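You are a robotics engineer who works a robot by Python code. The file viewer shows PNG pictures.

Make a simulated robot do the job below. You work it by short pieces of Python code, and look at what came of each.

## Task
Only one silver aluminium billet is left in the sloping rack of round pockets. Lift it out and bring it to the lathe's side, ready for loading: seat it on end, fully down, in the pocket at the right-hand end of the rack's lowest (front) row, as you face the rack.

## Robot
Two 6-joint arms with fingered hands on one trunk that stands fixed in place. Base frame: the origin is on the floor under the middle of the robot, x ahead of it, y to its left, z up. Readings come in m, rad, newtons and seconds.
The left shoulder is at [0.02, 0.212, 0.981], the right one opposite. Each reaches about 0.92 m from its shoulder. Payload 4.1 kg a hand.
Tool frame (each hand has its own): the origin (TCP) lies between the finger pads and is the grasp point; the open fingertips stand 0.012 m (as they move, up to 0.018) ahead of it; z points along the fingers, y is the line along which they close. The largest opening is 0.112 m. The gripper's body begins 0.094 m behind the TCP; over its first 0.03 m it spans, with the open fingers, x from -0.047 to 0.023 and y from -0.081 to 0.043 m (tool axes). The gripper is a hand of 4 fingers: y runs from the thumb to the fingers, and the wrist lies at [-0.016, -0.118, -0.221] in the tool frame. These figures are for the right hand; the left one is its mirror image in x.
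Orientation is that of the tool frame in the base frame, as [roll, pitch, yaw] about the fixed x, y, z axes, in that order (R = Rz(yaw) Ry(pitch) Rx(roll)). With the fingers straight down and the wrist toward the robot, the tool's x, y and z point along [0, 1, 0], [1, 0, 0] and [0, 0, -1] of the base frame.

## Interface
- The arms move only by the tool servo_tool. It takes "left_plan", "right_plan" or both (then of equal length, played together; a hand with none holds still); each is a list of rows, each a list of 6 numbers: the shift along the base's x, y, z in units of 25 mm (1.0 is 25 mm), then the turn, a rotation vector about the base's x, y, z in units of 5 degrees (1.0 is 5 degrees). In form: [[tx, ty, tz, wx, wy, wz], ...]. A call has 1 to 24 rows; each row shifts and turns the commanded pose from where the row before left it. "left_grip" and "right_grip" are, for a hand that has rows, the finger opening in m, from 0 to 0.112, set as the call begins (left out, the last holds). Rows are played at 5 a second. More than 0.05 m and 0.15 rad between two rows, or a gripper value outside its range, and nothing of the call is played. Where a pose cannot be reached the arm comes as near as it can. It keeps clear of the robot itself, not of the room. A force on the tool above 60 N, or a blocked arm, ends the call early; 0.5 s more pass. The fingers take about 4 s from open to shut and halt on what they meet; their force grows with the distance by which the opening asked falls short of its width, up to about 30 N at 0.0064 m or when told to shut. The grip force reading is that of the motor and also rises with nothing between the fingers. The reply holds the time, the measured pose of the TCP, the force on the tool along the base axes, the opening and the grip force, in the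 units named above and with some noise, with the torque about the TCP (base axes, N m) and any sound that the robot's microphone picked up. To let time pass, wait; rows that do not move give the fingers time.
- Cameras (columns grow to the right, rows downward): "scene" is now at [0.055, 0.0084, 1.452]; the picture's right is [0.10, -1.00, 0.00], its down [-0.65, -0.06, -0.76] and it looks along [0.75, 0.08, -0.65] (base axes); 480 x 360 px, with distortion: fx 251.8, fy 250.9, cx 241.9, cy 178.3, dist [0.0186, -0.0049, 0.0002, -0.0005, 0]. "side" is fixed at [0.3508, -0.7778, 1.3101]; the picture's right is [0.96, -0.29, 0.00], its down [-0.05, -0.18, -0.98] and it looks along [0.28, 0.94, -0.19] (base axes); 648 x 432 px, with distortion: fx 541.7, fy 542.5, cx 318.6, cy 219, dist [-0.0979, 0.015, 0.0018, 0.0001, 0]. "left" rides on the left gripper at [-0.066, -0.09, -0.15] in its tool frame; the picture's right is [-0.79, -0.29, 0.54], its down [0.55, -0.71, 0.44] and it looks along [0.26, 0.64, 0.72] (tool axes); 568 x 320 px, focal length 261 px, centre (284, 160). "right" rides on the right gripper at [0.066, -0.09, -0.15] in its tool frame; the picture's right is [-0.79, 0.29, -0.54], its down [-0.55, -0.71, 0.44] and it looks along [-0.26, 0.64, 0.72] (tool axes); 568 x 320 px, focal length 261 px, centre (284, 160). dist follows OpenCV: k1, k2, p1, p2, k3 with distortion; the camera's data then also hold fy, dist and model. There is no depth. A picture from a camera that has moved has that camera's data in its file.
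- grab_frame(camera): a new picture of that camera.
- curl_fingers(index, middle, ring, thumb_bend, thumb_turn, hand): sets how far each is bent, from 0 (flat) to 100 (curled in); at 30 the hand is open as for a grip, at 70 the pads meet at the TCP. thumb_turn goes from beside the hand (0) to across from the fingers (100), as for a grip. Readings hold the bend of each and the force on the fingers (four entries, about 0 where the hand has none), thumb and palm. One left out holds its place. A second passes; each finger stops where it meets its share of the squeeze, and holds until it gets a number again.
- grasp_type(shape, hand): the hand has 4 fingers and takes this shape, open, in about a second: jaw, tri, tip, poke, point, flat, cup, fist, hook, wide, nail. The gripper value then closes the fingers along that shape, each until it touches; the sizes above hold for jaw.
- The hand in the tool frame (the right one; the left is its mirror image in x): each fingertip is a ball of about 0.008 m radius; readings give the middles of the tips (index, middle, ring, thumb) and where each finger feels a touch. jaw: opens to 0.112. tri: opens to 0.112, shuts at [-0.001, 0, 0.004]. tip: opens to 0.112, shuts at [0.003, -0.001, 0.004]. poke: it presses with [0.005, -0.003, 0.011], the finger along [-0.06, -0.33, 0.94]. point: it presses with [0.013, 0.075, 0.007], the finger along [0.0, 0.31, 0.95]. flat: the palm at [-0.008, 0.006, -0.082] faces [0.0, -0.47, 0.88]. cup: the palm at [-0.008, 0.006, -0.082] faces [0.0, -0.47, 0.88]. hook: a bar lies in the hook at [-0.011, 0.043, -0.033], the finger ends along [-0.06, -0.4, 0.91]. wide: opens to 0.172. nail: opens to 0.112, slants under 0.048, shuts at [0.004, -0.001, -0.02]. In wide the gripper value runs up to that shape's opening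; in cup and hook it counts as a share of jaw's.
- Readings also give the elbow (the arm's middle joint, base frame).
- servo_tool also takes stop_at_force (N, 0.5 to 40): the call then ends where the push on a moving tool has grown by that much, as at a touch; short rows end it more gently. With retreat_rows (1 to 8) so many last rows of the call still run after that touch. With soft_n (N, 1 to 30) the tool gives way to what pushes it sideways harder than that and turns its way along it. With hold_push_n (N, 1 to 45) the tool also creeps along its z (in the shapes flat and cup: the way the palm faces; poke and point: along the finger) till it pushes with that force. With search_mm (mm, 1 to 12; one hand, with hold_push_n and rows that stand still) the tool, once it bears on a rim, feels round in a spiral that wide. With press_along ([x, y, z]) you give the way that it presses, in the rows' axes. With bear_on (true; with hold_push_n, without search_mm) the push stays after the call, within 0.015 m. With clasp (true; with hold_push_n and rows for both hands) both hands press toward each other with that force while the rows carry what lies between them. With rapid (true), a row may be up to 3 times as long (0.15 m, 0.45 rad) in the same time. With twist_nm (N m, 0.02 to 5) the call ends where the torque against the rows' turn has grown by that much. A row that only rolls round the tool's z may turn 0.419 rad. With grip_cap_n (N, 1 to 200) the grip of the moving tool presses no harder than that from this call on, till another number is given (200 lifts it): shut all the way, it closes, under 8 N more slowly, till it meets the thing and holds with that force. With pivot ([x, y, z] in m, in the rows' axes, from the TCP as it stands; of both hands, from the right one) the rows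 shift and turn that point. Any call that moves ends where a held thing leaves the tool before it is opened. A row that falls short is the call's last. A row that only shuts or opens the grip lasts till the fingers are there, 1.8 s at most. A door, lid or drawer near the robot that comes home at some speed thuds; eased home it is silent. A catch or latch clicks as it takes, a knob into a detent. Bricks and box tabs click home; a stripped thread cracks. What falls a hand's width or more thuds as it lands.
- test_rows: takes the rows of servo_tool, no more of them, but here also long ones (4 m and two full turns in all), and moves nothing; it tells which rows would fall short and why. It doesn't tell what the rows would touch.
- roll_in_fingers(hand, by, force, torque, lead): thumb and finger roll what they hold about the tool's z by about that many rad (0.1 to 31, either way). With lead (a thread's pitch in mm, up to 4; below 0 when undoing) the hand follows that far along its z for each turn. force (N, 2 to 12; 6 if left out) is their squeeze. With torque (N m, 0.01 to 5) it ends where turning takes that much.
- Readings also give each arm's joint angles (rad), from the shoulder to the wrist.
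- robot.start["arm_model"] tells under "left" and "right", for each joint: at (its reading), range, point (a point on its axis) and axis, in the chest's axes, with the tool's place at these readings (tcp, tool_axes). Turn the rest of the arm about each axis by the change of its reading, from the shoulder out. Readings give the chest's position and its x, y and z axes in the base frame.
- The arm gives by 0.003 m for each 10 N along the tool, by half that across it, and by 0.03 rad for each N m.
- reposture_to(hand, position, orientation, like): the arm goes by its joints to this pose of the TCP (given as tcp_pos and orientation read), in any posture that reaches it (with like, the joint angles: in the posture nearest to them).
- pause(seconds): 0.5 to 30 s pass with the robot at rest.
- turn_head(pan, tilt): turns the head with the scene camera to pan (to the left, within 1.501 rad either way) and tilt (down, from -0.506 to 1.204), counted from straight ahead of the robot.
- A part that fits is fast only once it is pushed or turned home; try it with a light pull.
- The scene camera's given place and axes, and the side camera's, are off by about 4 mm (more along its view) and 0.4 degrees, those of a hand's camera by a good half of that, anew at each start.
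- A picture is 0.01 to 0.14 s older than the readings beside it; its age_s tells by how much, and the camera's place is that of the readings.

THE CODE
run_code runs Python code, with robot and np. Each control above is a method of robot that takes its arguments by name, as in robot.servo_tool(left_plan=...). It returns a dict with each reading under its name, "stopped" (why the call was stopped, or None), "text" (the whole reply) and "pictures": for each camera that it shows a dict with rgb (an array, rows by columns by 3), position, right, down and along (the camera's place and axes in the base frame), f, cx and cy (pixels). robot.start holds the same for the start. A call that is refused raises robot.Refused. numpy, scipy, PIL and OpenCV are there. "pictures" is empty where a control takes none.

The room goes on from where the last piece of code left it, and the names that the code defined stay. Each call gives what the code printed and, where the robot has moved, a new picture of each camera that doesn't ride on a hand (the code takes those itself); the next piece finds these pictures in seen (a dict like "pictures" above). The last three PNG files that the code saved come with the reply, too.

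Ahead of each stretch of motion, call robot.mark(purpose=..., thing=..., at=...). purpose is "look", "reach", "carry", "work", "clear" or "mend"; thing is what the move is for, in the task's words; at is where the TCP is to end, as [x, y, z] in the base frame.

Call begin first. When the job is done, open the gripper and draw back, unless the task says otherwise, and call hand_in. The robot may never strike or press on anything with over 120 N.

Request:
begin()

```text
The code runs in /workdir/runs/start0.
t: 0.0
left_tcp_pos: [0.3642, 0.145, 1.2533]
left_orientation: [3.14, 0.0, 1.497]
left_ft_force: [0.7, -0.2, -0.3]
left_ft_torque: [-0.03, -0.03, 0.02]
left_finger_gap: 0.1116
left_grasp_force: 0.0
left_shape: jaw
left_bend: [30.0, 30.0, 30.0, 30.0, 97.0]
left_finger forces: [0.1, 0.0, 0.1, 0.0, 0.0, 0.1]
left_fingertips: [[-0.0116, 0.063, 0.0043], [0.0111, 0.0639, 0.0039], [0.0336, 0.0642, 0.0], [0.0003, -0.0639, 0.0019]]
left_joint angles: [-0.901, -0.031, 0.0, 1.6, -0.677, 1.379, 0.777]
left_elbow: [0.0353, 0.3241, 1.3384]
right_tcp_pos: [0.3342, -0.2054, 1.2914]
right_orientation: [3.141, 0.001, 1.498]
right_ft_force: [-0.3, -0.7, -0.3]
right_ft_torque: [0.01, 0.03, 0.02]
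right_finger_gap: 0.1117
right_grasp_force: 0.0
right_shape: jaw
right_bend: [30.0, 30.0, 30.0, 30.0, 97.0]
right_finger forces: [0.0, 0.1, 0.0, 0.1, 0.0, 0.0]
right_fingertips: [[0.0121, 0.0629, 0.0038], [-0.0115, 0.0643, 0.0038], [-0.034, 0.0636, -0.0004], [0.0, -0.0649, 0.0027]]
right_joint angles: [-0.925, -0.096, 0.0, 1.485, -0.733, 1.593, 0.801]
right_elbow: [0.0203, -0.3395, 1.3335]
chest position: [-0.0002, 0.0003, 0.9795]
chest axes: [[1.0, 0.0, 0.0], [0.0, 1.0, 0.0], [0.0, 0.0, 1.0]]
head pan, tilt: [0.099, 0.712]
at 0 s; pictures: scene, side
```

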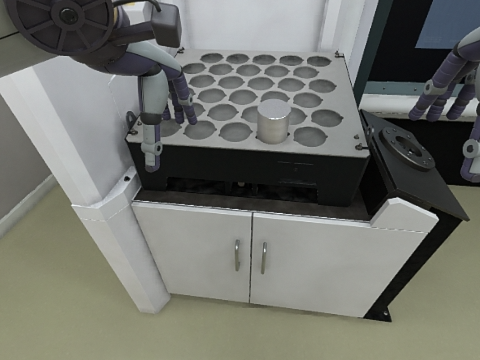

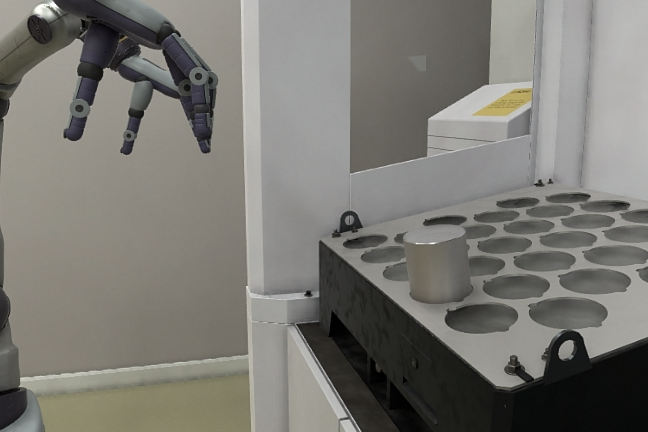

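```python
import cv2
from PIL import Image
print(robot.start.keys())
P=robot.start['pictures']
for k,v in P.items():
    print(k,{a:(b if a!='rgb' else b.shape) for a,b in v.items()})
def save(img,name,box=None,s=1):
    if box: img=img[box[1]:box[3],box[0]:box[2]]
    img=cv2.resize(img,None,fx=s,fy=s,interpolation=cv2.INTER_CUBIC)
    Image.fromarray(img).save(name)
save(P['scene']['rgb'],'a.png',(110,40,390,200),5)
save(P['side']['rgb'],'b.png',(310,170,648,400),4)
r=robot.grab_frame(camera='right')
print(r.keys())
print({a:(b if a!='rgb' else b.shape) for a,b in r['pictures']['right'].items()})
l=robot.grab_frame(camera='left')
save(np.vstack([r['pictures']['right']['rgb'],l['pictures']['left']['rgb']]),'c.png',None,2)
print(robot.start['arm_model'])
```

```text
dict_keys(['stopped', 'text', 't', 'left_tcp_pos', 'left_orientation', 'left_ft_force', 'left_ft_torque', 'left_finger_gap', 'left_grasp_force', 'left_shape', 'left_bend', 'left_finger forces', 'left_fingertips', 'left_joint angles', 'left_elbow', 'right_tcp_pos', 'right_orientation', 'right_ft_force', 'right_ft_torque', 'right_finger_gap', 'right_grasp_force', 'right_shape', 'right_bend', 'right_finger forces', 'right_fingertips', 'right_joint angles', 'right_elbow', 'chest position', 'chest axes', 'head pan, tilt', 'pictures', 'arm_model'])
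scene {'position': array([0.055 , 0.0084, 1.452 ]), 'right': array([ 0.0992, -0.9951,  0.    ]), 'down': array([-0.6497, -0.0647, -0.7574]), 'along': array([ 0.7537,  0.0751, -0.6529]), 'f': 251.8, 'cx': 241.9, 'cy': 178.3, 'fy': 250.9, 'dist': array([ 0.0186, -0.0049,  0.0002, -0.0005,  0.    ]), 'model': 'radial', 'age_s': 0.043, 'rgb': (360, 480, 3)}
right {'position': array([ 0.2498, -0.1332,  1.4424]), 'right': array([ 0.2271, -0.8122,  0.5374]), 'down': array([-0.7486, -0.4986, -0.4372]), 'along': array([ 0.6229, -0.303 , -0.7212]), 'f': 261.1, 'cx': 284.0, 'cy': 160.0, 'age_s': 0.028, 'rgb': (320, 568, 3)}
left {'position': array([0.2702, 0.085 , 1.4035]), 'right': array([-0.344 , -0.769 , -0.5389]), 'down': array([-0.6662,  0.6044, -0.437 ]), 'along': array([ 0.6617,  0.2087, -0.7202]), 'f': 261.1, 'cx': 284.0, 'cy': 160.0, 'age_s': 0.014, 'rgb': (320, 568, 3)}
side {'position': array([ 0.3508, -0.7778,  1.3101]), 'right': array([ 0.9577, -0.2876,  0.    ]), 'down': array([-0.0548, -0.1826, -0.9817]), 'along': array([ 0.2824,  0.9402, -0.1907]), 'f': 541.7, 'cx': 318.6, 'cy': 219.0, 'fy': 542.5, 'dist': array([-0.0979,  0.015 ,  0.0018,  0.0001,  0.    ]), 'model': 'radial', 'age_s': 0.108, 'rgb': (432, 648, 3)}
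dict_keys(['stopped', 'text', 'taken', 'pictures'])
{'position': array([ 0.2498, -0.1332,  1.4424]), 'right': array([ 0.2271, -0.8122,  0.5374]), 'down': array([-0.7486, -0.4986, -0.4372]), 'along': array([ 0.6229, -0.303 , -0.7212]), 'f': 261.1, 'cx': 284.0, 'cy': 160.0, 'age_s': 0.028, 'rgb': (320, 568, 3)}
{'left': {'at': [-0.89989, -0.03107, 0.0, 1.59994, -0.67684, 1.37968, 0.7765], 'range': [[-2.25147, 2.25147], [-1.46608, 2.05949], [0.0, 0.0], [0.03491, 2.56563], [-2.86234, 2.86234], [-2.00713, 2.00713], [-3.00197, 3.00197]], 'point': [[0.02, 0.1566, -0.1514], [0.02, 0.2119, 0.0], [0.0178, 0.2527, 0.1039], [0.0354, 0.3216, 0.3572], [0.0912, 0.2681, 0.4156], [0.2481, 0.1697, 0.4936], [0.2901, 0.1666, 0.4377]], 'axis': [[0.0, 0.3429, 0.9394], [0.7833, 0.584, -0.2132], [0.0, 0.0, 0.0], [0.7833, 0.584, -0.2132], [-0.6217, 0.7352, -0.2703], [0.6099, 0.6708, 0.4219], [-0.6007, 0.0441, 0.7983]], 'slides': [False, False, False, False, False, False, False], 'tcp': [0.3649, 0.1446, 0.2723], 'tool_axes': [[0.0729, 0.9973, -0.0002], [0.9974, -0.0729, 0.0006], [0.0006, -0.0003, -1.0]]}, 'right': {'at': [-0.92433, -0.09547, 0.0, 1.48597, -0.73304, 1.59436, 0.80058], 'range': [[-2.25147, 2.25147], [-1.46608, 2.05949], [0.0, 0.0], [0.03491, 2.56563], [-2.86234, 2.86234], [-2.00713, 2.00713], [-3.00197, 3.00197]], 'point': [[0.02, -0.1566, -0.1514], [0.02, -0.2119, 0.0], [0.0136, -0.258, 0.1015], [0.0204, -0.3396, 0.3515], [0.0697, -0.296, 0.4226], [0.2155, -0.213, 0.5332], [0.2575, -0.2161, 0.4773]], 'axis': [[0.0, 0.3429, -0.9394], [-0.7982, 0.5659, 0.2066], [0.0, 0.0, 0.0], [-0.7982, 0.5659, 0.2066], [0.5926, 0.6762, 0.4377], [-0.5209, 0.7362, -0.432], [0.6003, -0.0439, -0.7986]], 'slides': [False, False, False, False, False, False, False], 'tcp': [0.3346, -0.2051, 0.3119], 'tool_axes':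 [[0.0729, 0.9973, 0.0], [0.9974, -0.0729, 0.0001], [0.0001, 0.0, -1.0]]}}
at 0 s; pictures: a.png, b.png, c.png
```

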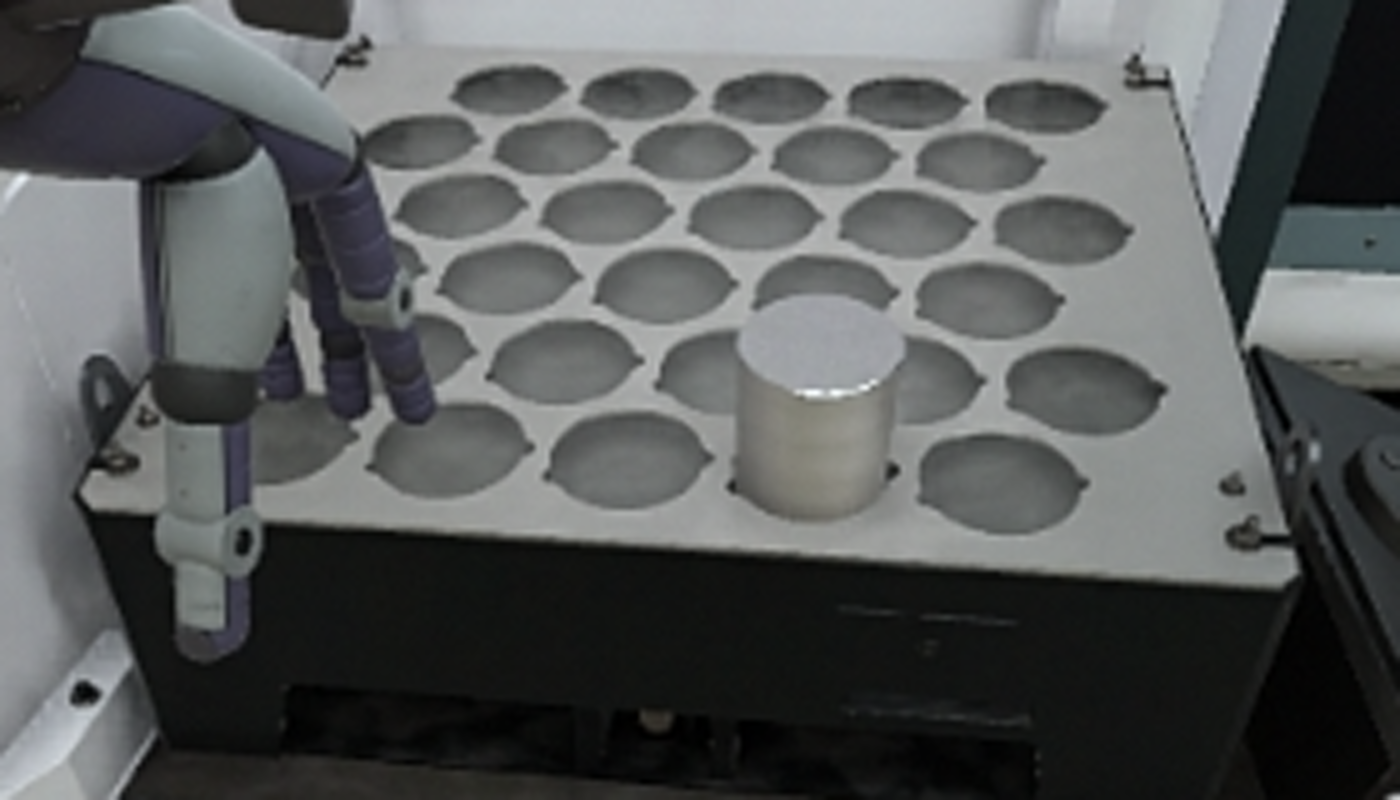

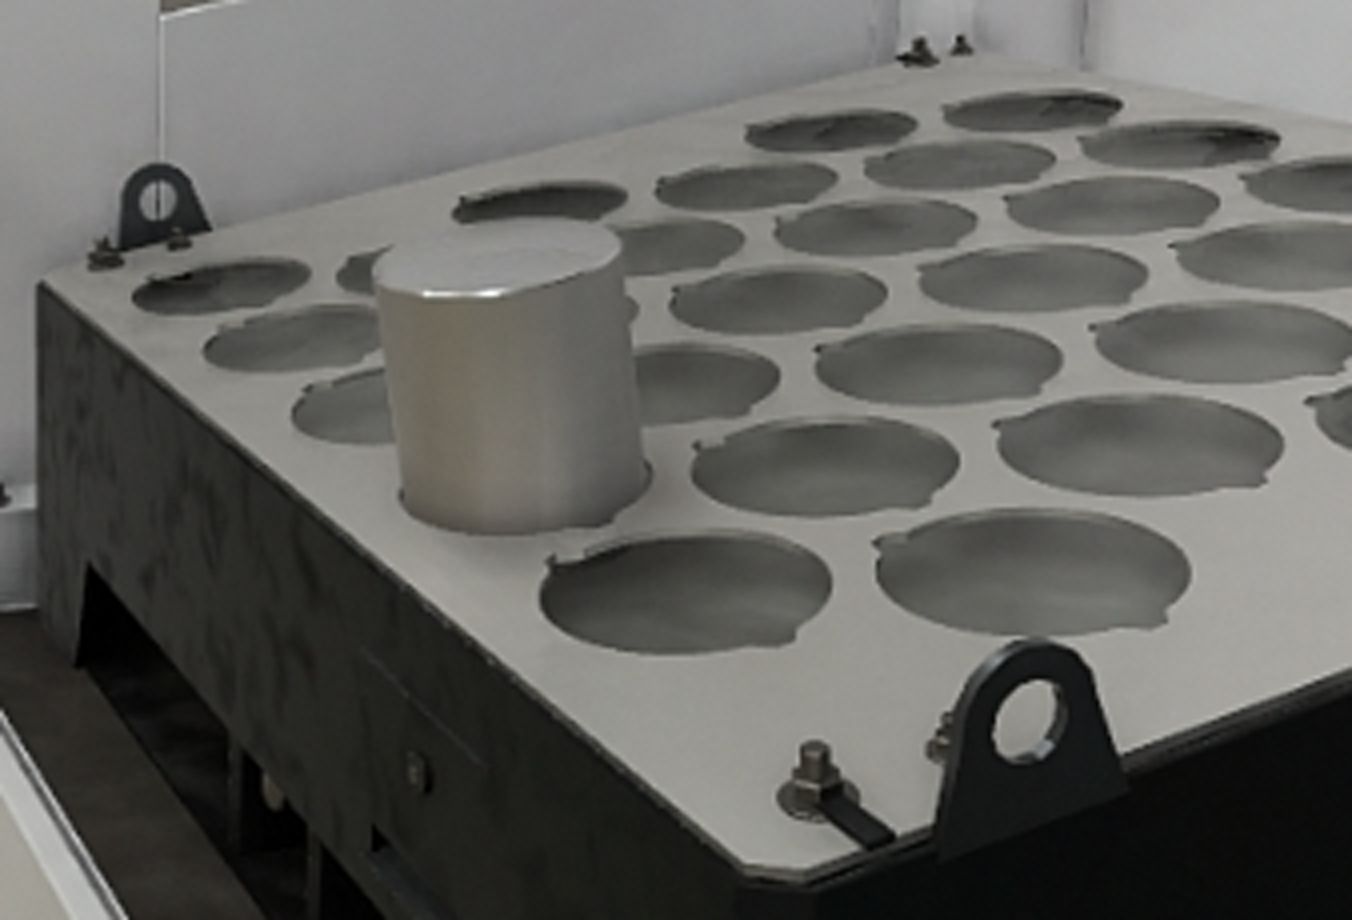

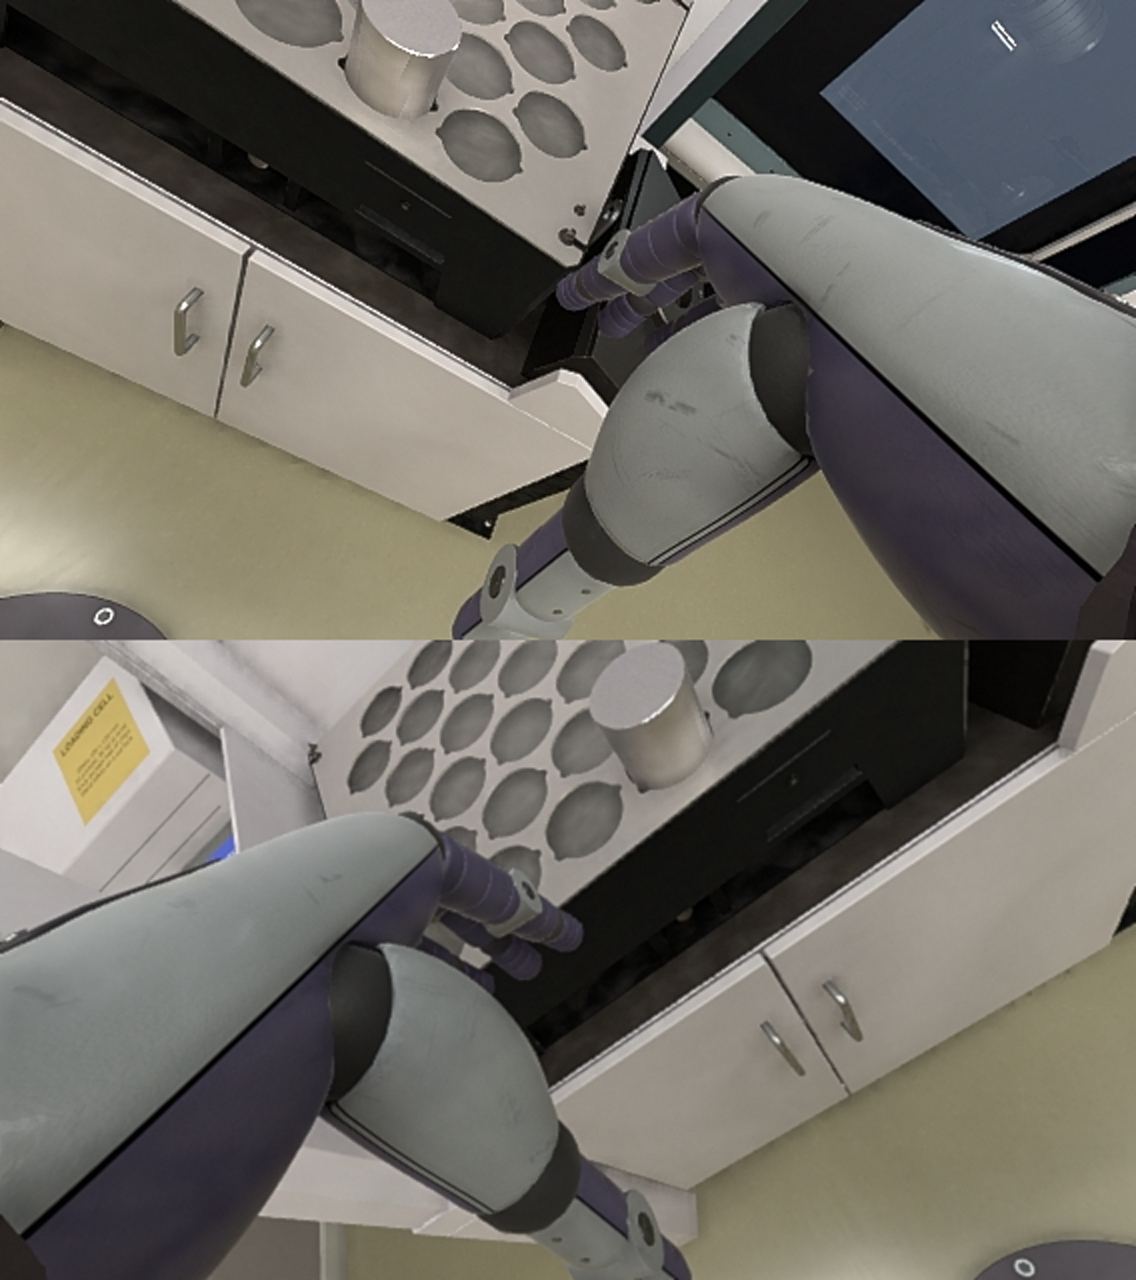

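```python
from scipy.optimize import least_squares
from scipy.spatial.transform import Rotation as Rot
from scipy.ndimage import map_coordinates, gaussian_filter
def grab(cam,n=6):
    fs=[robot.grab_frame(camera=cam)['pictures'][cam] for _ in range(n)]
    c=dict(fs[0]); c['rgb']=np.mean([f['rgb'].astype(float) for f in fs],0)
    for k in ['position','right','down','along']: c[k]=np.mean([f[k] for f in fs],0)
    return c
C0={k:grab(k) for k in ['scene','side','right','left']}
def camR(c):
    M=np.array([c['right'],c['down'],c['along']]); u,s,vt=np.linalg.svd(M); return u@vt
def KD(c):
    return np.array([[c['f'],0,c['cx']],[0,c.get('fy',c['f']),c['cy']],[0,0,1.]]), np.array(c.get('dist',np.zeros(5)),float)
def proj(c,X,d=None):
    X=np.atleast_2d(X); R=camR(c); p=c['position']
    if d is not None:
        R=R@Rot.from_rotvec(d[3:]).as_matrix().T; p=p+d[:3]
    Y=(X-p)@R.T; K,D=KD(c)
    x=Y[:,0]/Y[:,2]; y=Y[:,1]/Y[:,2]; r2=x*x+y*y
    k=1+D[0]*r2+D[1]*r2**2+D[4]*r2**3
    xd=x*k+2*D[2]*x*y+D[3]*(r2+2*x*x); yd=y*k+D[2]*(r2+2*y*y)+2*D[3]*x*y
    return np.c_[K[0,0]*xd+K[0,2],K[1,1]*yd+K[1,2]]
def ray(c,uv):
    K,D=KD(c); n=cv2.undistortPoints(np.array(uv,float).reshape(1,1,2),K,D).ravel()
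    d=camR(c).T@np.r_[n,1]; return d/np.linalg.norm(d)
def tri(obs):
    A=np.zeros((3,3));b=np.zeros(3)
    for c,uv in obs:
        d=ray(c,uv);M=np.eye(3)-np.outer(d,d);A+=M;b+=M@c['position']
    X=np.linalg.solve(A,b); return X,[np.round(proj(c,X)[0]-uv,1) for c,uv in obs]
sc=lambda x,y:np.array([110+(x+.5)/5-.5,40+(y+.5)/5-.5])
sd=lambda x,y:np.array([310+(x+.5)/4-.5,170+(y+.5)/4-.5])
rr=lambda x,y:np.array([(x+.5)/2-.5,(y+.5)/2-.5])
ll=lambda x,y:np.array([(x+.5)/2-.5,(y-640+.5)/2-.5])
OB={'scene':{(0,1):sc(450,450),(0,2):sc(628,460),(0,4):sc(1001,484),(1,1):sc(566,361),(1,4):sc(1085,390),(2,1):sc(510,277),(2,2):sc(665,286),(2,4):sc(988,300),(3,0):sc(461,205),(3,1):sc(606,212),(3,2):sc(755,217),(3,3):sc(907,223),(3,4):sc(1062,230),(4,0):sc(420,141),(4,1):sc(554,146),(4,2):sc(692,151),(5,0):sc(509,89),(5,1):sc(637,93),(5,4):sc(1045,107)},
'side':{(0,4):sd(686,592),(1,4):sd(1033,572),(1,3):sd(826,466),(2,4):sd(1140,444),(2,3):sd(938,363),(0,0):sd(221,286),(2,2):sd(778,300),(3,0):sd(746,186),(3,1):sd(876,226),(3,2):sd(1033,277),(3,3):sd(1228,342),(4,0):sd(832,130),(4,1):sd(960,164),(4,2):sd(1112,205),(5,0):sd(1033,110),(5,1):sd(1180,143)},
'right':{(0,4):rr(481,146),(1,4):rr(551,124),(2,4):rr(541,52)},
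'left':{(0,2):ll(585,820),(0,4):ll(762,676),(1,1):ll(516,803)}}
for k in OB['scene']:
    o=[(C0[c],OB[c][k]) for c in OB if k in OB[c]]
    if len(o)>1: X,e=tri(o); print(k,X.round(4),e)
print('top',tri([(C0['scene'],sc(821,344)),(C0['side'],sd(497,256)),(C0['left'],ll(637,686))]))
print(robot.pause.__doc__)
```

```text
(0, 2) [0.7507 0.0983 1.0441] [array([ 0.2, -0.2]), array([-0.1,  0.4])]
(0, 4) [ 0.783  -0.1403  1.0195] [array([-0.2,  0.3]), array([-3.5,  1.8]), array([2.8, 1.2]), array([-3.2, -0. ])]
(1, 1) [0.8297 0.1497 1.0703] [array([ 0., -0.]), array([-0.,  0.])]
(1, 4) [ 0.8879 -0.2014  1.037 ] [array([-1.4, -0. ]), array([-1.8,  1.4]), array([2.3, 0.3])]
(2, 2) [0.9946 0.0991 1.0578] [array([ 0. , -0.6]), array([-0.5,  1.1])]
(2, 4) [ 0.9911 -0.1416  1.0557] [array([-1.2, -0. ]), array([-1.7,  1.5]), array([2.3, 0.2])]
(3, 0) [1.1003 0.2805 1.076 ] [array([ 0. , -0.7]), array([-0.4,  1. ])]
(3, 1) [1.0969 0.158  1.0764] [array([ 0. , -0.8]), array([-0.5,  1.3])]
(3, 2) [1.0936 0.0349 1.077 ] [array([ 0.1, -0.6]), array([-0.4,  1. ])]
(3, 3) [ 1.0918 -0.0878  1.0764] [array([ 0.1, -0.4]), array([-0.3,  0.8])]
(4, 0) [1.2019 0.338  1.0949] [array([ 0. , -0.8]), array([-0.5,  1.3])]
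(4, 1) [1.2001 0.2173 1.0947] [array([ 0. , -0.7]), array([-0.5,  1.2])]
(4, 2) [1.1969 0.0952 1.0948] [array([ 0.1, -0.6]), array([-0.4,  1.1])]
(5, 0) [1.3023 0.2756 1.1128] [array([ 0. , -0.8]), array([-0.5,  1.3])]
(5, 1) [1.3003 0.1549 1.1127] [array([ 0.1, -0.7]), array([-0.4,  1.2])]
top (array([ 0.76929024, -0.01983215,  1.11851958]), [array([1.2, 0. ]), array([-1.6,  2.1]), array([-2.5, -0.7])])
None
at 0 s; pictures: none, as the robot has not moved
```

```python
CN=['scene','side','right','left']
def rackR(p): return Rot.from_euler('xyz',p[3:6]).as_matrix()
def pocket(p,k):
    r,c=k
    return p[:3]+rackR(p)@np.array([r*p[7],-(c-4+0.5*(r%2))*p[6],0])
sig={'scene':(0.004,0.007),'side':(0.004,0.007),'right':(0.0025,0.0045),'left':(0.0025,0.0045)}
del OB['left'][(1,1)]
def res0(x):
    p=x[:8];out=[]
    for i,c in enumerate(CN):
        d=x[8+6*i:14+6*i]
        for k,uv in OB[c].items(): out+=list((proj(C0[c],pocket(p,k),d)[0]-uv)/0.7)
        out+=list(d[:3]/sig[c][0])+list(d[3:]/sig[c][1])
    return out
x0=np.r_[0.783,-0.14,1.02,0,-0.17,0,0.121,0.105,np.zeros(24)]
s=least_squares(res0,x0);x1=s.x
print(x1[:8].round(4),np.degrees(x1[3:6]),s.cost);print(x1[8:].reshape(4,6).round(4))
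def circ(cen,R,r,n=72):
    a=np.linspace(0,2*np.pi,n,endpoint=False)
    return cen+r*(np.outer(np.cos(a),R[:,0])+np.outer(np.sin(a),R[:,1]))
def overlay(c,curves,name,box,s,d=None):
    img=np.clip(c['rgb'],0,255).astype(np.uint8)[box[1]:box[3],box[0]:box[2]]
    img=cv2.resize(img,None,fx=s,fy=s,interpolation=cv2.INTER_CUBIC).copy()
    for X in curves:
        uv=(proj(c,X,d)-box[:2]+.5)*s-.5
        for u in uv:
            if np.all(np.abs(u)<5000): cv2.circle(img,(int(round(u[0])),int(round(u[1]))),1,(255,0,0),-1)
    if name: Image.fromarray(img).save(name)
    return img
p=x1[:8];R=rackR(p)
cur=[circ(pocket(p,(r,c)),R,0.052) for r in range(6) for c in range(5)]+[circ(pocket(p,(0,3))+R[:,2]*0.1,R,0.049)]
overlay(C0['scene'],cur,'a.png',(110,40,390,200),5,x1[8:14])
overlay(C0['side'],cur,'b.png',(310,170,648,400),4,x1[14:20])
Image.fromarray(np.vstack([overlay(C0['right'],cur,None,(100,0,370,130),5,x1[20:26]),overlay(C0['left'],cur,None,(150,0,420,130),5,x1[26:32])])).save('c.png')
```

```text
[ 0.7825 -0.14    1.0191  0.0015 -0.1779 -0.0206  0.1221  0.1023] [  0.08723047 -10.19559177  -1.18127712] 5.8237569811936
[[-0.0005 -0.0008 -0.0011  0.0023  0.001   0.0015]
 [-0.0017  0.0017 -0.0011 -0.0016  0.0038  0.0029]
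 [ 0.0002 -0.0024  0.0001 -0.003   0.0001 -0.0054]
 [ 0.0007  0.0021  0.0008  0.0009 -0.0021  0.0048]]
at 0 s; pictures: a.png, b.png, c.png
```

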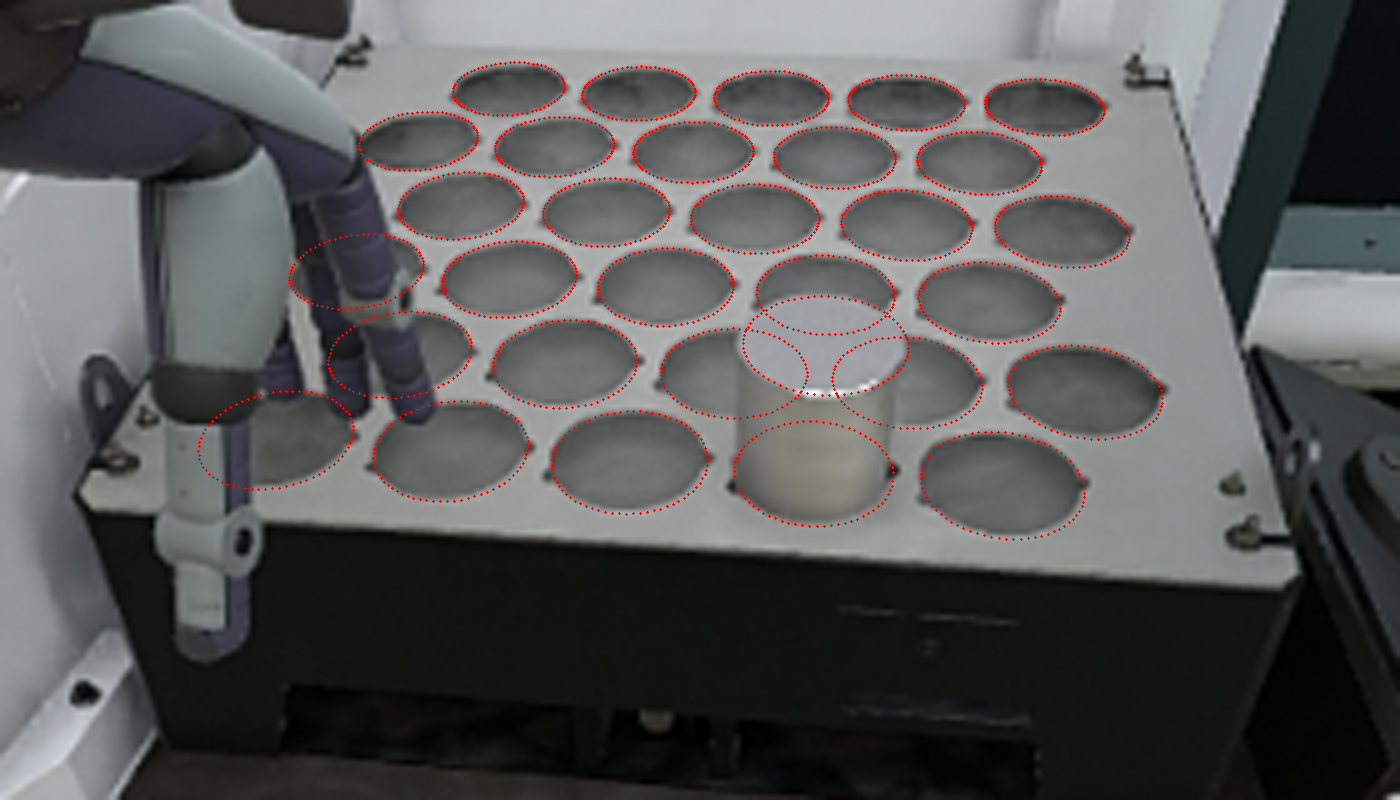

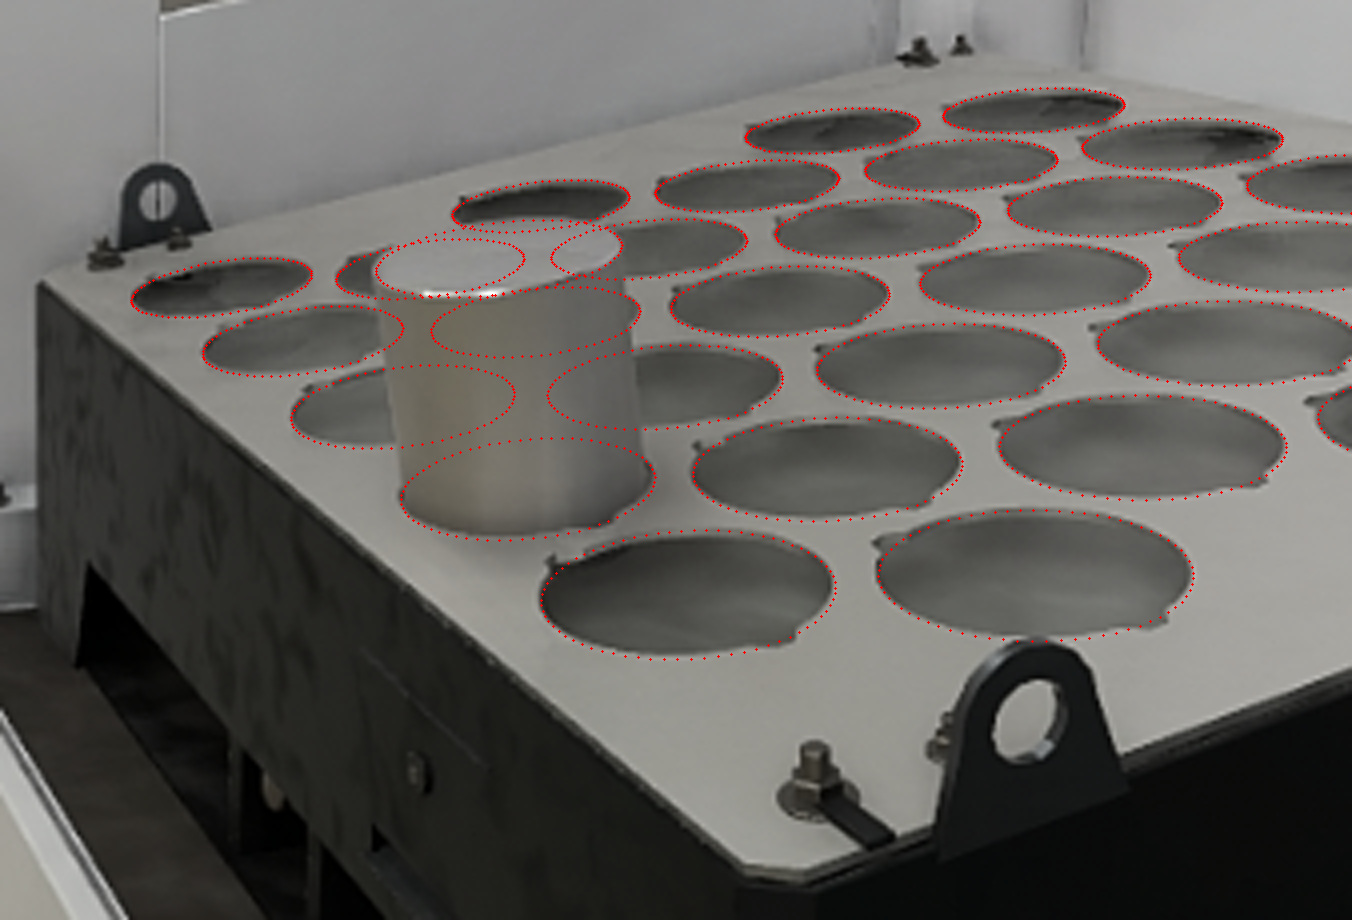

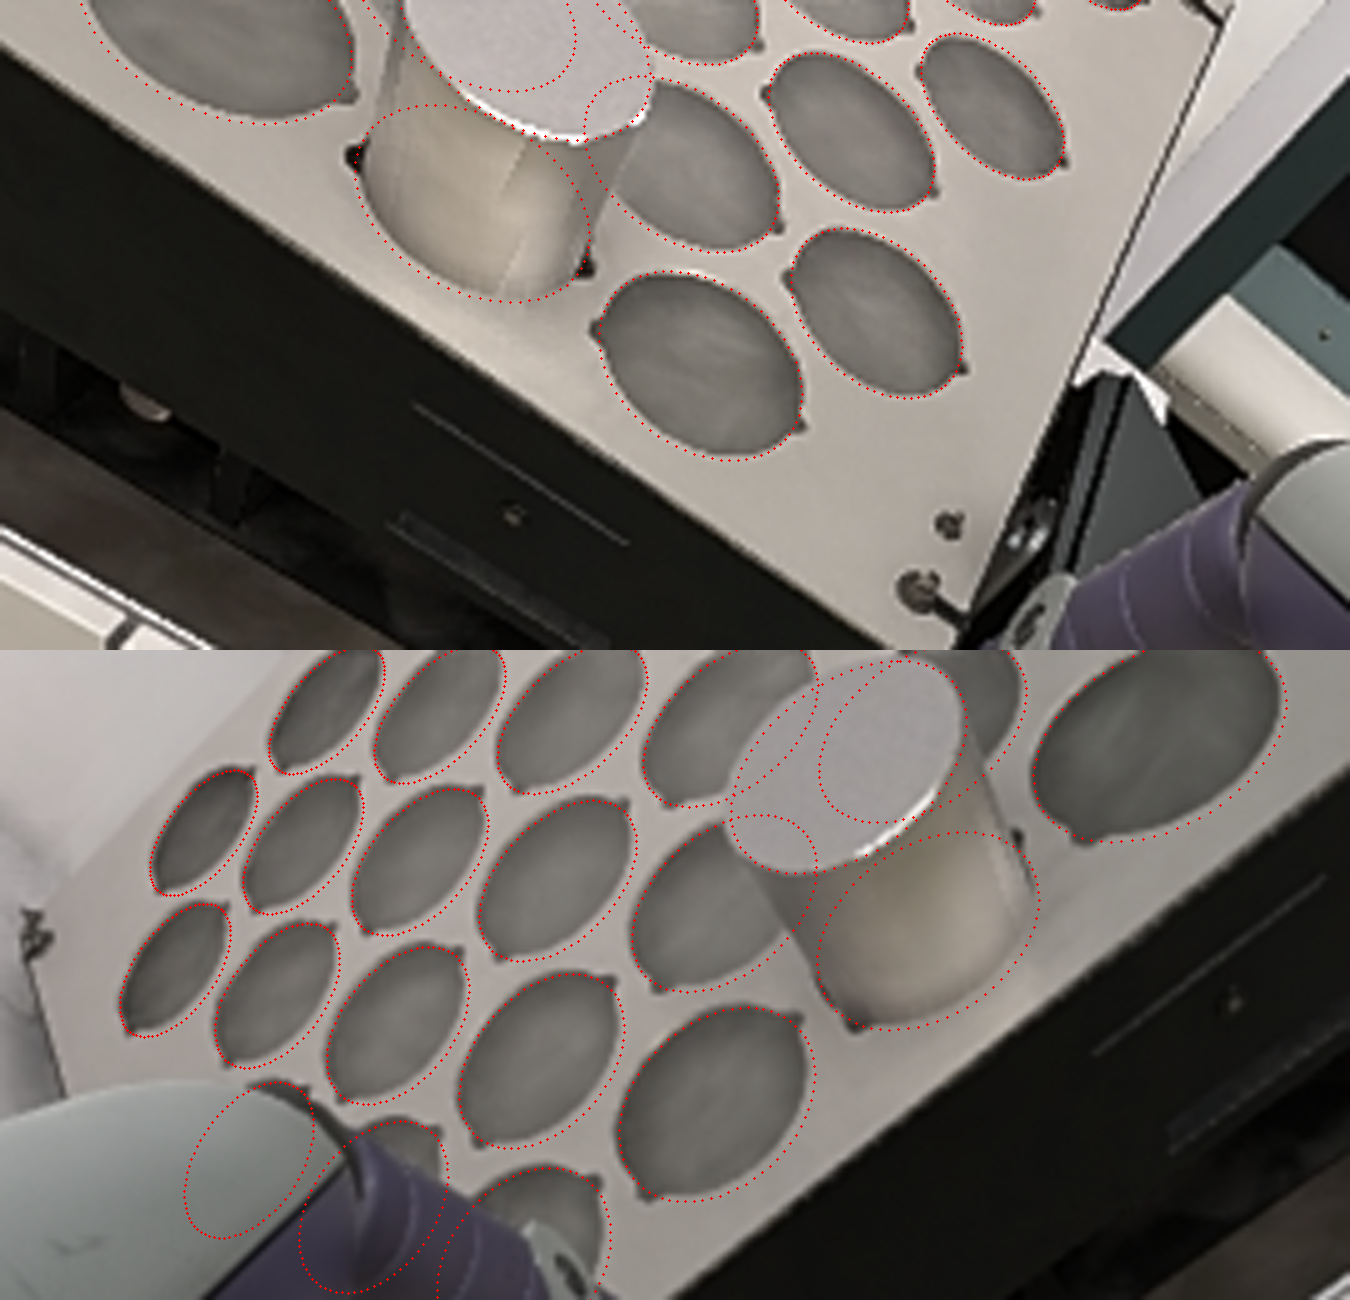

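```python
def gray(c): return gaussian_filter(c['rgb'].mean(2),0.5)
def find_edges(c,d,cen,R,r,angs,sign,w=2.0,thr=3,G=None):
    if G is None: G=gray(c)
    pts=lambda a,rr_:cen+rr_*(np.outer(np.cos(a),R[:,0])+np.outer(np.sin(a),R[:,1]))
    uv=proj(c,pts(angs,r),d); t=proj(c,pts(angs+.01,r),d)-uv; t/=np.linalg.norm(t,axis=1)[:,None]
    n=np.c_[t[:,1],-t[:,0]]; o=proj(c,pts(angs,r+.001),d)-uv; n*=np.sign((n*o).sum(1))[:,None]
    ss=np.arange(-w,w+.01,.1);out=[]
    for a,u,nn in zip(angs,uv,n):
        if not(3<u[0]<G.shape[1]-4 and 3<u[1]<G.shape[0]-4): continue
        q=u+np.outer(ss,nn); g=np.gradient(map_coordinates(G,[q[:,1],q[:,0]],order=3,prefilter=False),ss)
        g=g*sign if sign else np.abs(g)
        i=np.argmax(g)
        if 0<i<len(ss)-1 and g[i]>thr: out.append(np.r_[a,q[i],nn])
    return np.array(out)
vis={'scene':[(0,1),(0,2),(0,4),(1,1),(1,4),(2,1),(2,2),(2,4)]+[(3,c) for c in range(5)]+[(4,c) for c in range(1,5)]+[(5,c) for c in range(5)],
'side':list(OB['side'].keys()),'right':[(0,2),(0,4),(1,4),(2,4),(3,4)],'left':[(0,2),(0,4),(1,1),(2,2),(3,1),(4,2),(5,1),(5,0),(4,1),(3,0),(2,1),(3,2),(4,3),(5,2)]}
vis['left']=[(0,2),(0,4),(1,1),(2,2),(2,1),(3,1),(3,0),(4,1),(4,0),(5,0),(3,2),(4,2),(5,1)]
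angs=np.radians(np.array([a for a in range(0,360,6) if min(abs(a-105),abs(a-285))>20]))
x=np.r_[x1,0.0505]
Gs={c:gray(C0[c]) for c in CN}
for it in range(3):
    E=[]
    for i,c in enumerate(CN):
        for k in vis[c]:
            e=find_edges(C0[c],x[8+6*i:14+6*i],pocket(x,k),rackR(x),x[32],angs,1,G=Gs[c])
            if len(e): E.append((i,c,k,e))
    def res1(x):
        out=[];R=rackR(x)
        for i,c,k,e in E:
            X=pocket(x,k)+x[32]*(np.outer(np.cos(e[:,0]),R[:,0])+np.outer(np.sin(e[:,0]),R[:,1]))
            out.append(((proj(C0[c],X,x[8+6*i:14+6*i])-e[:,1:3])*e[:,3:5]).sum(1)/0.8)
        for i,c in enumerate(CN):
            d=x[8+6*i:14+6*i];out+=[d[:3]/sig[c][0],d[3:]/sig[c][1]]
        return np.concatenate(out)
    s=least_squares(res1,x,loss='soft_l1',x_scale=0.01);x=s.x
    print(x[:8].round(4),np.degrees(x[3:6]).round(2),x[32],np.std(s.fun)*.8,len(s.fun))
print(x[8:32].reshape(4,6).round(4))
xr=x.copy();RR=rackR(xr);D0={c:xr[8+6*i:14+6*i] for i,c in enumerate(CN)}
# billet top
b=np.array([0,0,0.1,0.049])
for it in range(3):
    cen=pocket(xr,(0,3))+RR@b[:3]
    EB=[(c,find_edges(C0[c],D0[c],cen,RR,b[3],np.radians(np.arange(0,360,5)),-1,w=2,thr=3,G=Gs[c])) for c in CN]
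    def res2(b):
        out=[]
        for c,e in EB:
            X=pocket(xr,(0,3))+RR@b[:3]+b[3]*(np.outer(np.cos(e[:,0]),RR[:,0])+np.outer(np.sin(e[:,0]),RR[:,1]))
            out.append(((proj(C0[c],X,D0[c])-e[:,1:3])*e[:,3:5]).sum(1)/0.3)
        return np.concatenate(out)
    s=least_squares(res2,b,loss='soft_l1',x_scale=.01);b=s.x;print(b.round(4),np.std(s.fun)*.3)
top0=pocket(xr,(0,3))+RR@b[:3];print(top0,pocket(xr,(0,3)),pocket(xr,(0,4)),RR)
cur=[circ(pocket(xr,(0,c)),RR,xr[32]) for c in (2,3,4)]+[circ(top0,RR,b[3])]
overlay(C0['scene'],cur,'a.png',(240,90,340,160),12,D0['scene'])
overlay(C0['side'],cur,'b.png',(390,215,540,345),8,D0['side'])
Image.fromarray(np.vstack([overlay(C0['right'],cur,None,(150,0,290,100),7,D0['right']),overlay(C0['left'],cur,None,(280,0,420,100),7,D0['left'])])).save('c.png')
```

```text
[ 7.8610e-01 -1.3990e-01  1.0192e+00  4.0000e-04 -1.7410e-01 -2.3500e-02
  1.2250e-01  1.0290e-01] [ 0.02 -9.97 -1.34] 0.05153104881604814 0.34189805997028216 2631
[ 7.8600e-01 -1.3980e-01  1.0192e+00  3.0000e-04 -1.7380e-01 -2.3500e-02
  1.2250e-01  1.0290e-01] [ 0.02 -9.96 -1.34] 0.05162412026647426 0.33476989715100053 2623
[ 7.8600e-01 -1.3980e-01  1.0192e+00  2.0000e-04 -1.7380e-01 -2.3500e-02
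  1.2250e-01  1.0290e-01] [ 0.01 -9.96 -1.35] 0.05162959169399211 0.3295297251555815 2618
[[-0.0005 -0.0027 -0.0006  0.0038  0.001   0.0011]
 [-0.0001  0.0007 -0.0015 -0.0007  0.005  -0.0004]
 [-0.0018 -0.0001  0.0009 -0.0076 -0.002  -0.0058]
 [ 0.0023  0.0007 -0.0001  0.0017 -0.0001  0.0068]]
[-0.0005  0.0001  0.0995  0.0501] 0.4244767522767781
[-0.0005  0.0001  0.0995  0.0502] 0.40680529532257126
[-0.0005  0.0001  0.0995  0.0502] 0.4047624551979709
[ 0.77111211 -0.01691066  1.11715268] [ 0.78882881 -0.01740984  1.01924984] [ 0.78595458 -0.139847    1.01922257] [[ 9.84656325e-01  2.34687436e-02 -1.72919461e-01]
 [-2.31535334e-02  9.99724546e-01  3.83997199e-03]
 [ 1.72961950e-01  2.22643824e-04  9.84928482e-01]]
at 0 s; pictures: a.png, b.png, c.png
```

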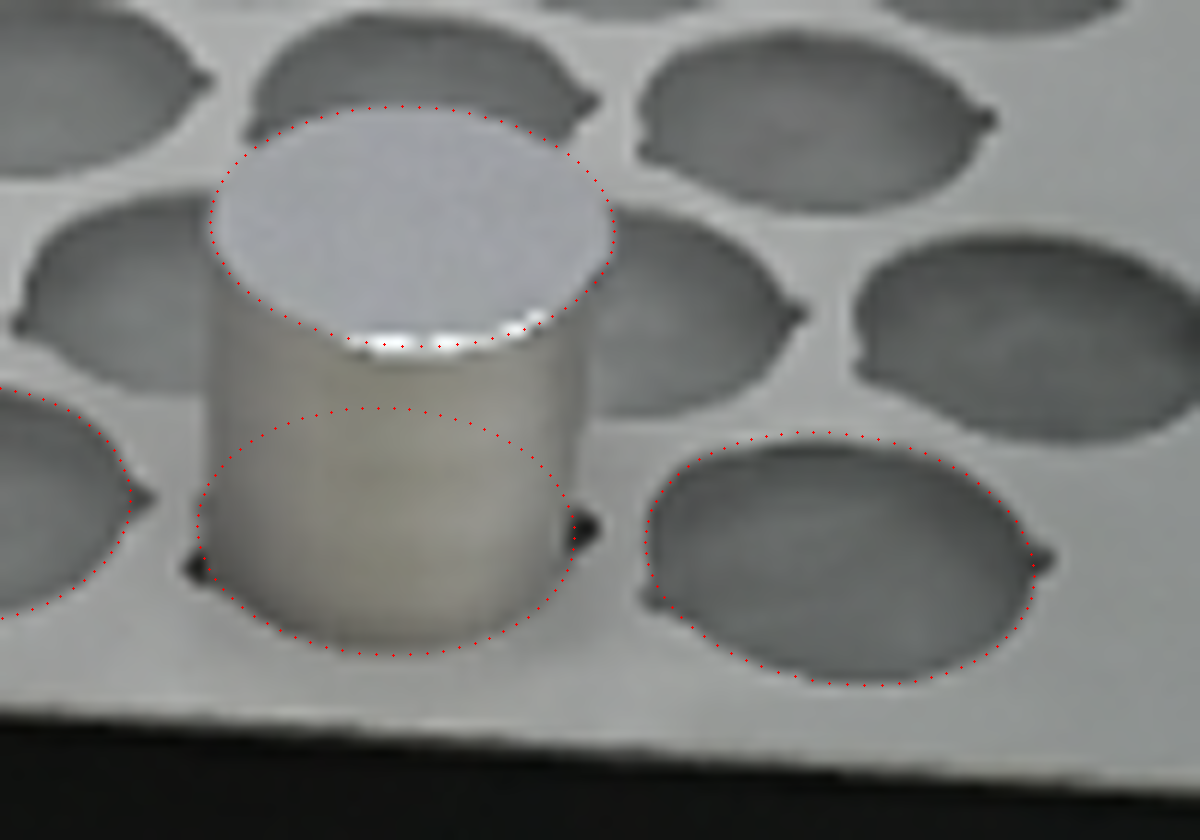

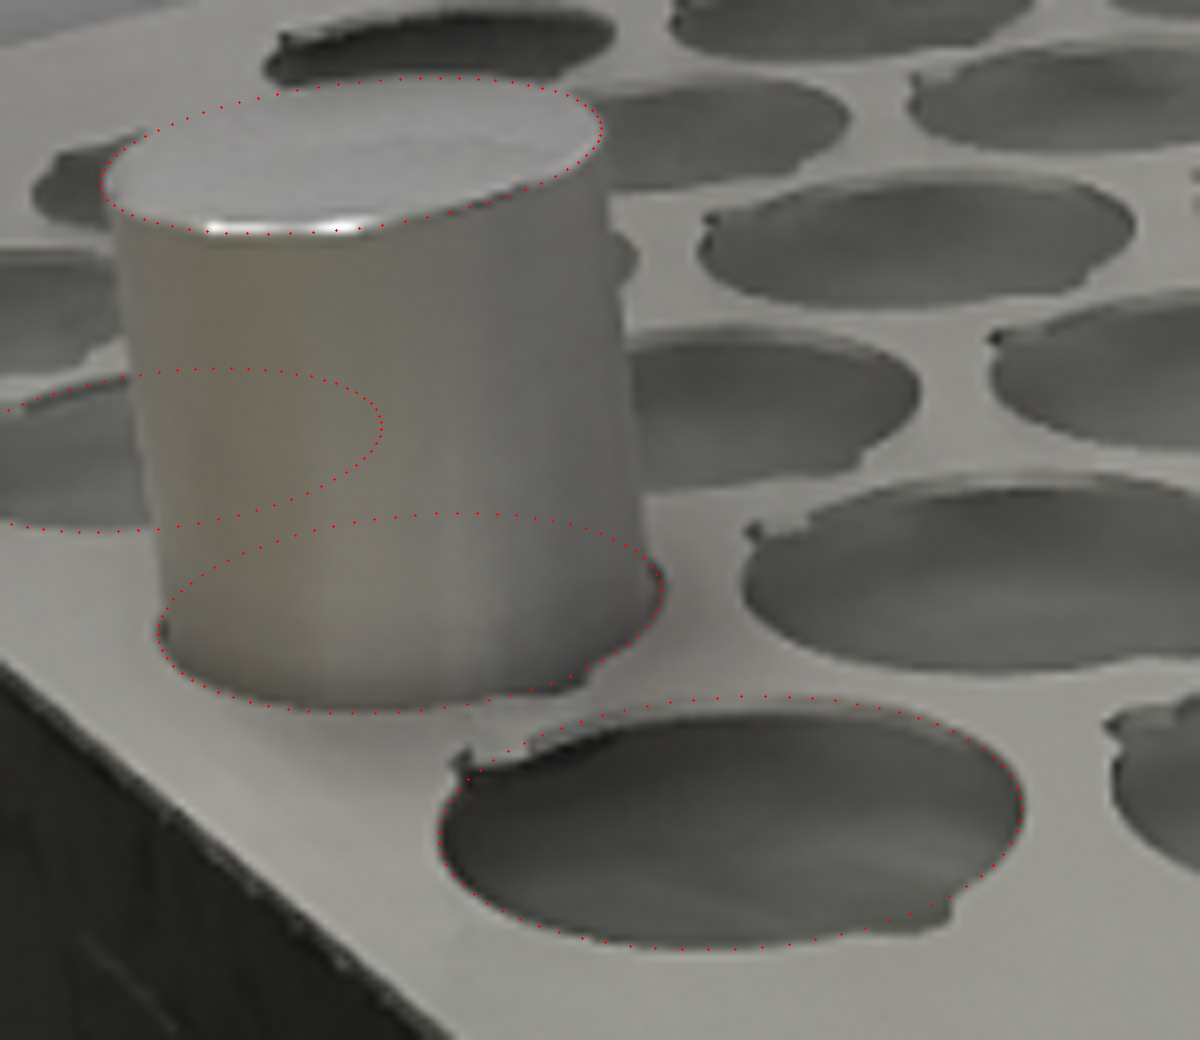

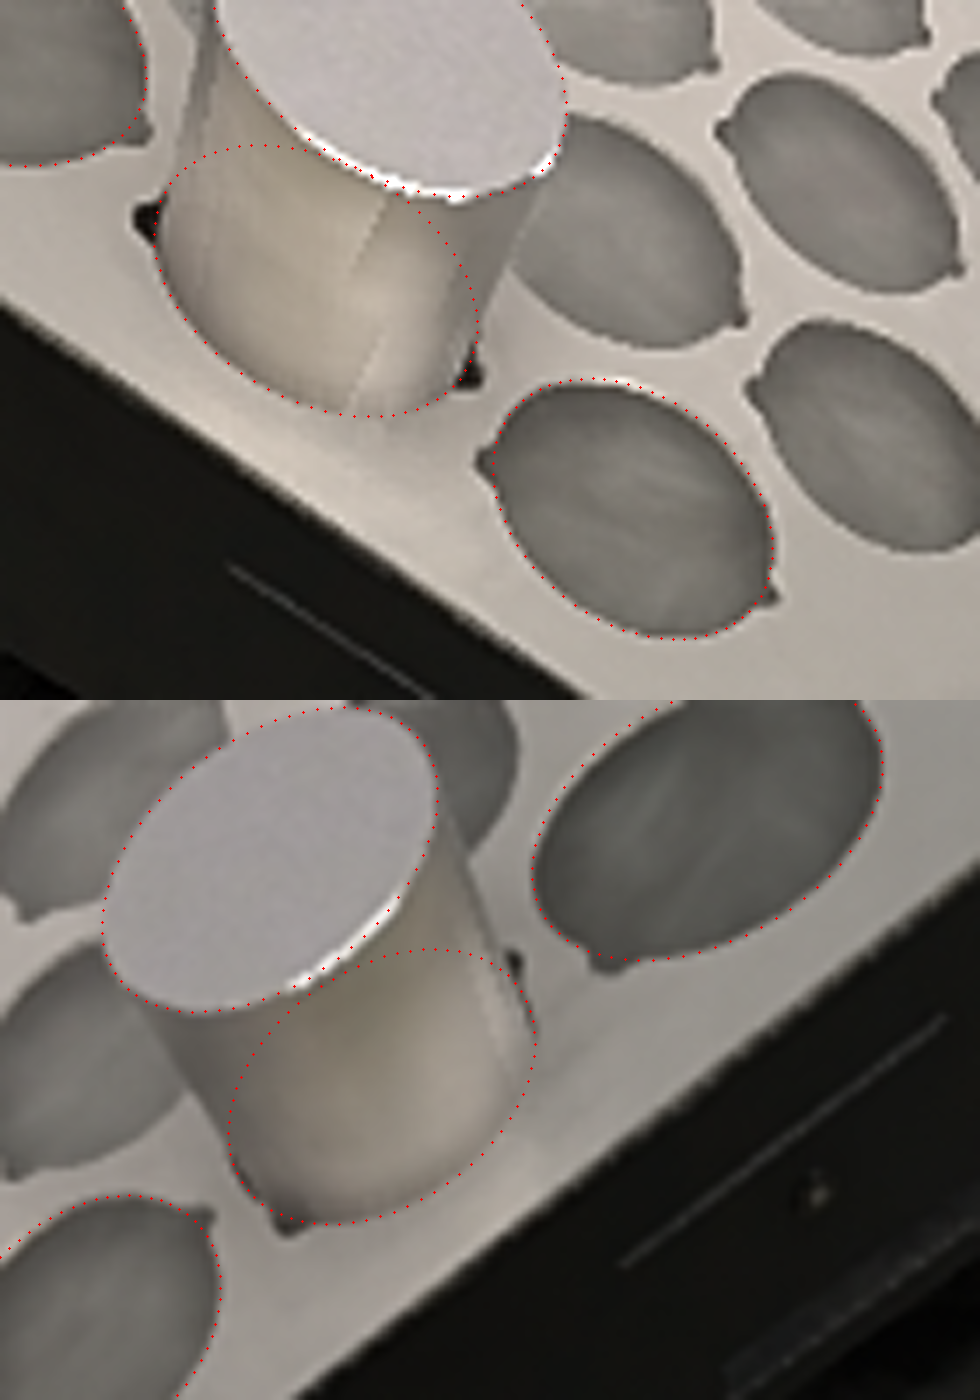

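```python
st=robot.start
def pose(r,h='right'): return np.array(r[h+'_tcp_pos']),Rot.from_euler('xyz',r[h+'_orientation']).as_matrix()
p0,R0=pose(st)
cur=[circ(p0+R0@np.array([-0.005,0,-dz]),R0,0.05) for dz in (0.0,0.02,0.04)]+[p0+np.array(st['right_fingertips'])@R0.T]
overlay(C0['side'],cur,'a.png',(30,0,250,180),6,D0['side'])
n=RR[:,2]
def toolR(yaw):
    y=np.cos(yaw)*RR[:,0]+np.sin(yaw)*RR[:,1]; z=-n
    return np.c_[np.cross(y,z),y,z]
def row(pa,Ra,pb,Rb): return list(np.r_[(pb-pa)/0.025,Rot.from_matrix(Rb@Ra.T).as_rotvec()/np.radians(5)])
shift=pocket(xr,(0,4))-pocket(xr,(0,3))
for yaw in (0,10,20,30,45):
    Rg=toolR(np.radians(yaw)); g=top0-n*0.03+Rg[:,0]*0.005
    W=[(p0,R0),(g+n*.07,Rg),(g,Rg),(g+n*.07,Rg),(g+n*.07+shift,Rg),(g+shift,Rg)]
    t=robot.test_rows(right_plan=[row(*W[i],*W[i+1]) for i in range(len(W)-1)])
    print(yaw,t['text'])
```

```text
0 right hand would fall short: row 1, 2, 3, 4, 5 (row 1: the arm is stretched; short by 0.102 m and 0.035 rad; no clear posture reaches the last pose from here; it does with the tool turned by [0.0, -0.262, 0.0] rad about the base axes)
right fingertips at the last pose, as now bent (base frame): [[0.837, -0.124, 1.096], [0.837, -0.147, 1.096], [0.836, -0.17, 1.1], [0.711, -0.133, 1.076]]
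10 right hand would fall short: row 1, 2, 3, 4, 5 (row 1: the arm is stretched; short by 0.099 m and 0.07 rad; no clear posture reaches the last pose from here; it does with the tool turned by [0.035, -0.262, 0.0] rad about the base axes)
right fingertips at the last pose, as now bent (base frame): [[0.833, -0.113, 1.095], [0.838, -0.135, 1.096], [0.84, -0.158, 1.1], [0.711, -0.144, 1.076]]
20 right hand would fall short: row 1, 2, 3, 4, 5 (row 1: the arm is stretched; short by 0.104 m and 0.087 rad; no clear posture reaches the last pose from here; it does with the tool turned by [0.087, -0.244, 0.017] rad about the base axes)
right fingertips at the last pose, as now bent (base frame): [[0.828, -0.103, 1.094], [0.836, -0.124, 1.096], [0.843, -0.146, 1.101], [0.713, -0.155, 1.076]]
30 right hand would fall short: row 1, 2, 3, 4, 5 (row 1: the arm is stretched; short by 0.112 m and 0.14 rad; no clear posture reaches the last pose from here; it does with the tool turned by [0.244, -0.454, 0.052] rad about the base axes)
right fingertips at the last pose, as now bent (base frame): [[0.821, -0.094, 1.093], [0.833, -0.114, 1.095], [0.843, -0.134, 1.101], [0.716, -0.166, 1.077]]
45 right hand would fall short: row 1, 2, 3, 4, 5 (row 1: the arm is stretched; short by 0.13 m and 0.227 rad; no clear posture reaches the last pose from here; it does with the tool turned by [-0.017, -0.524, 0.0] rad about the base axes)
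right fingertips at the last pose, as now bent (base frame): [[0.808, -0.083, 1.09], [0.824, -0.099, 1.093], [0.839, -0.116, 1.1], [0.725, -0.18, 1.078]]
at 0 s; pictures: scene, side, a.png
```

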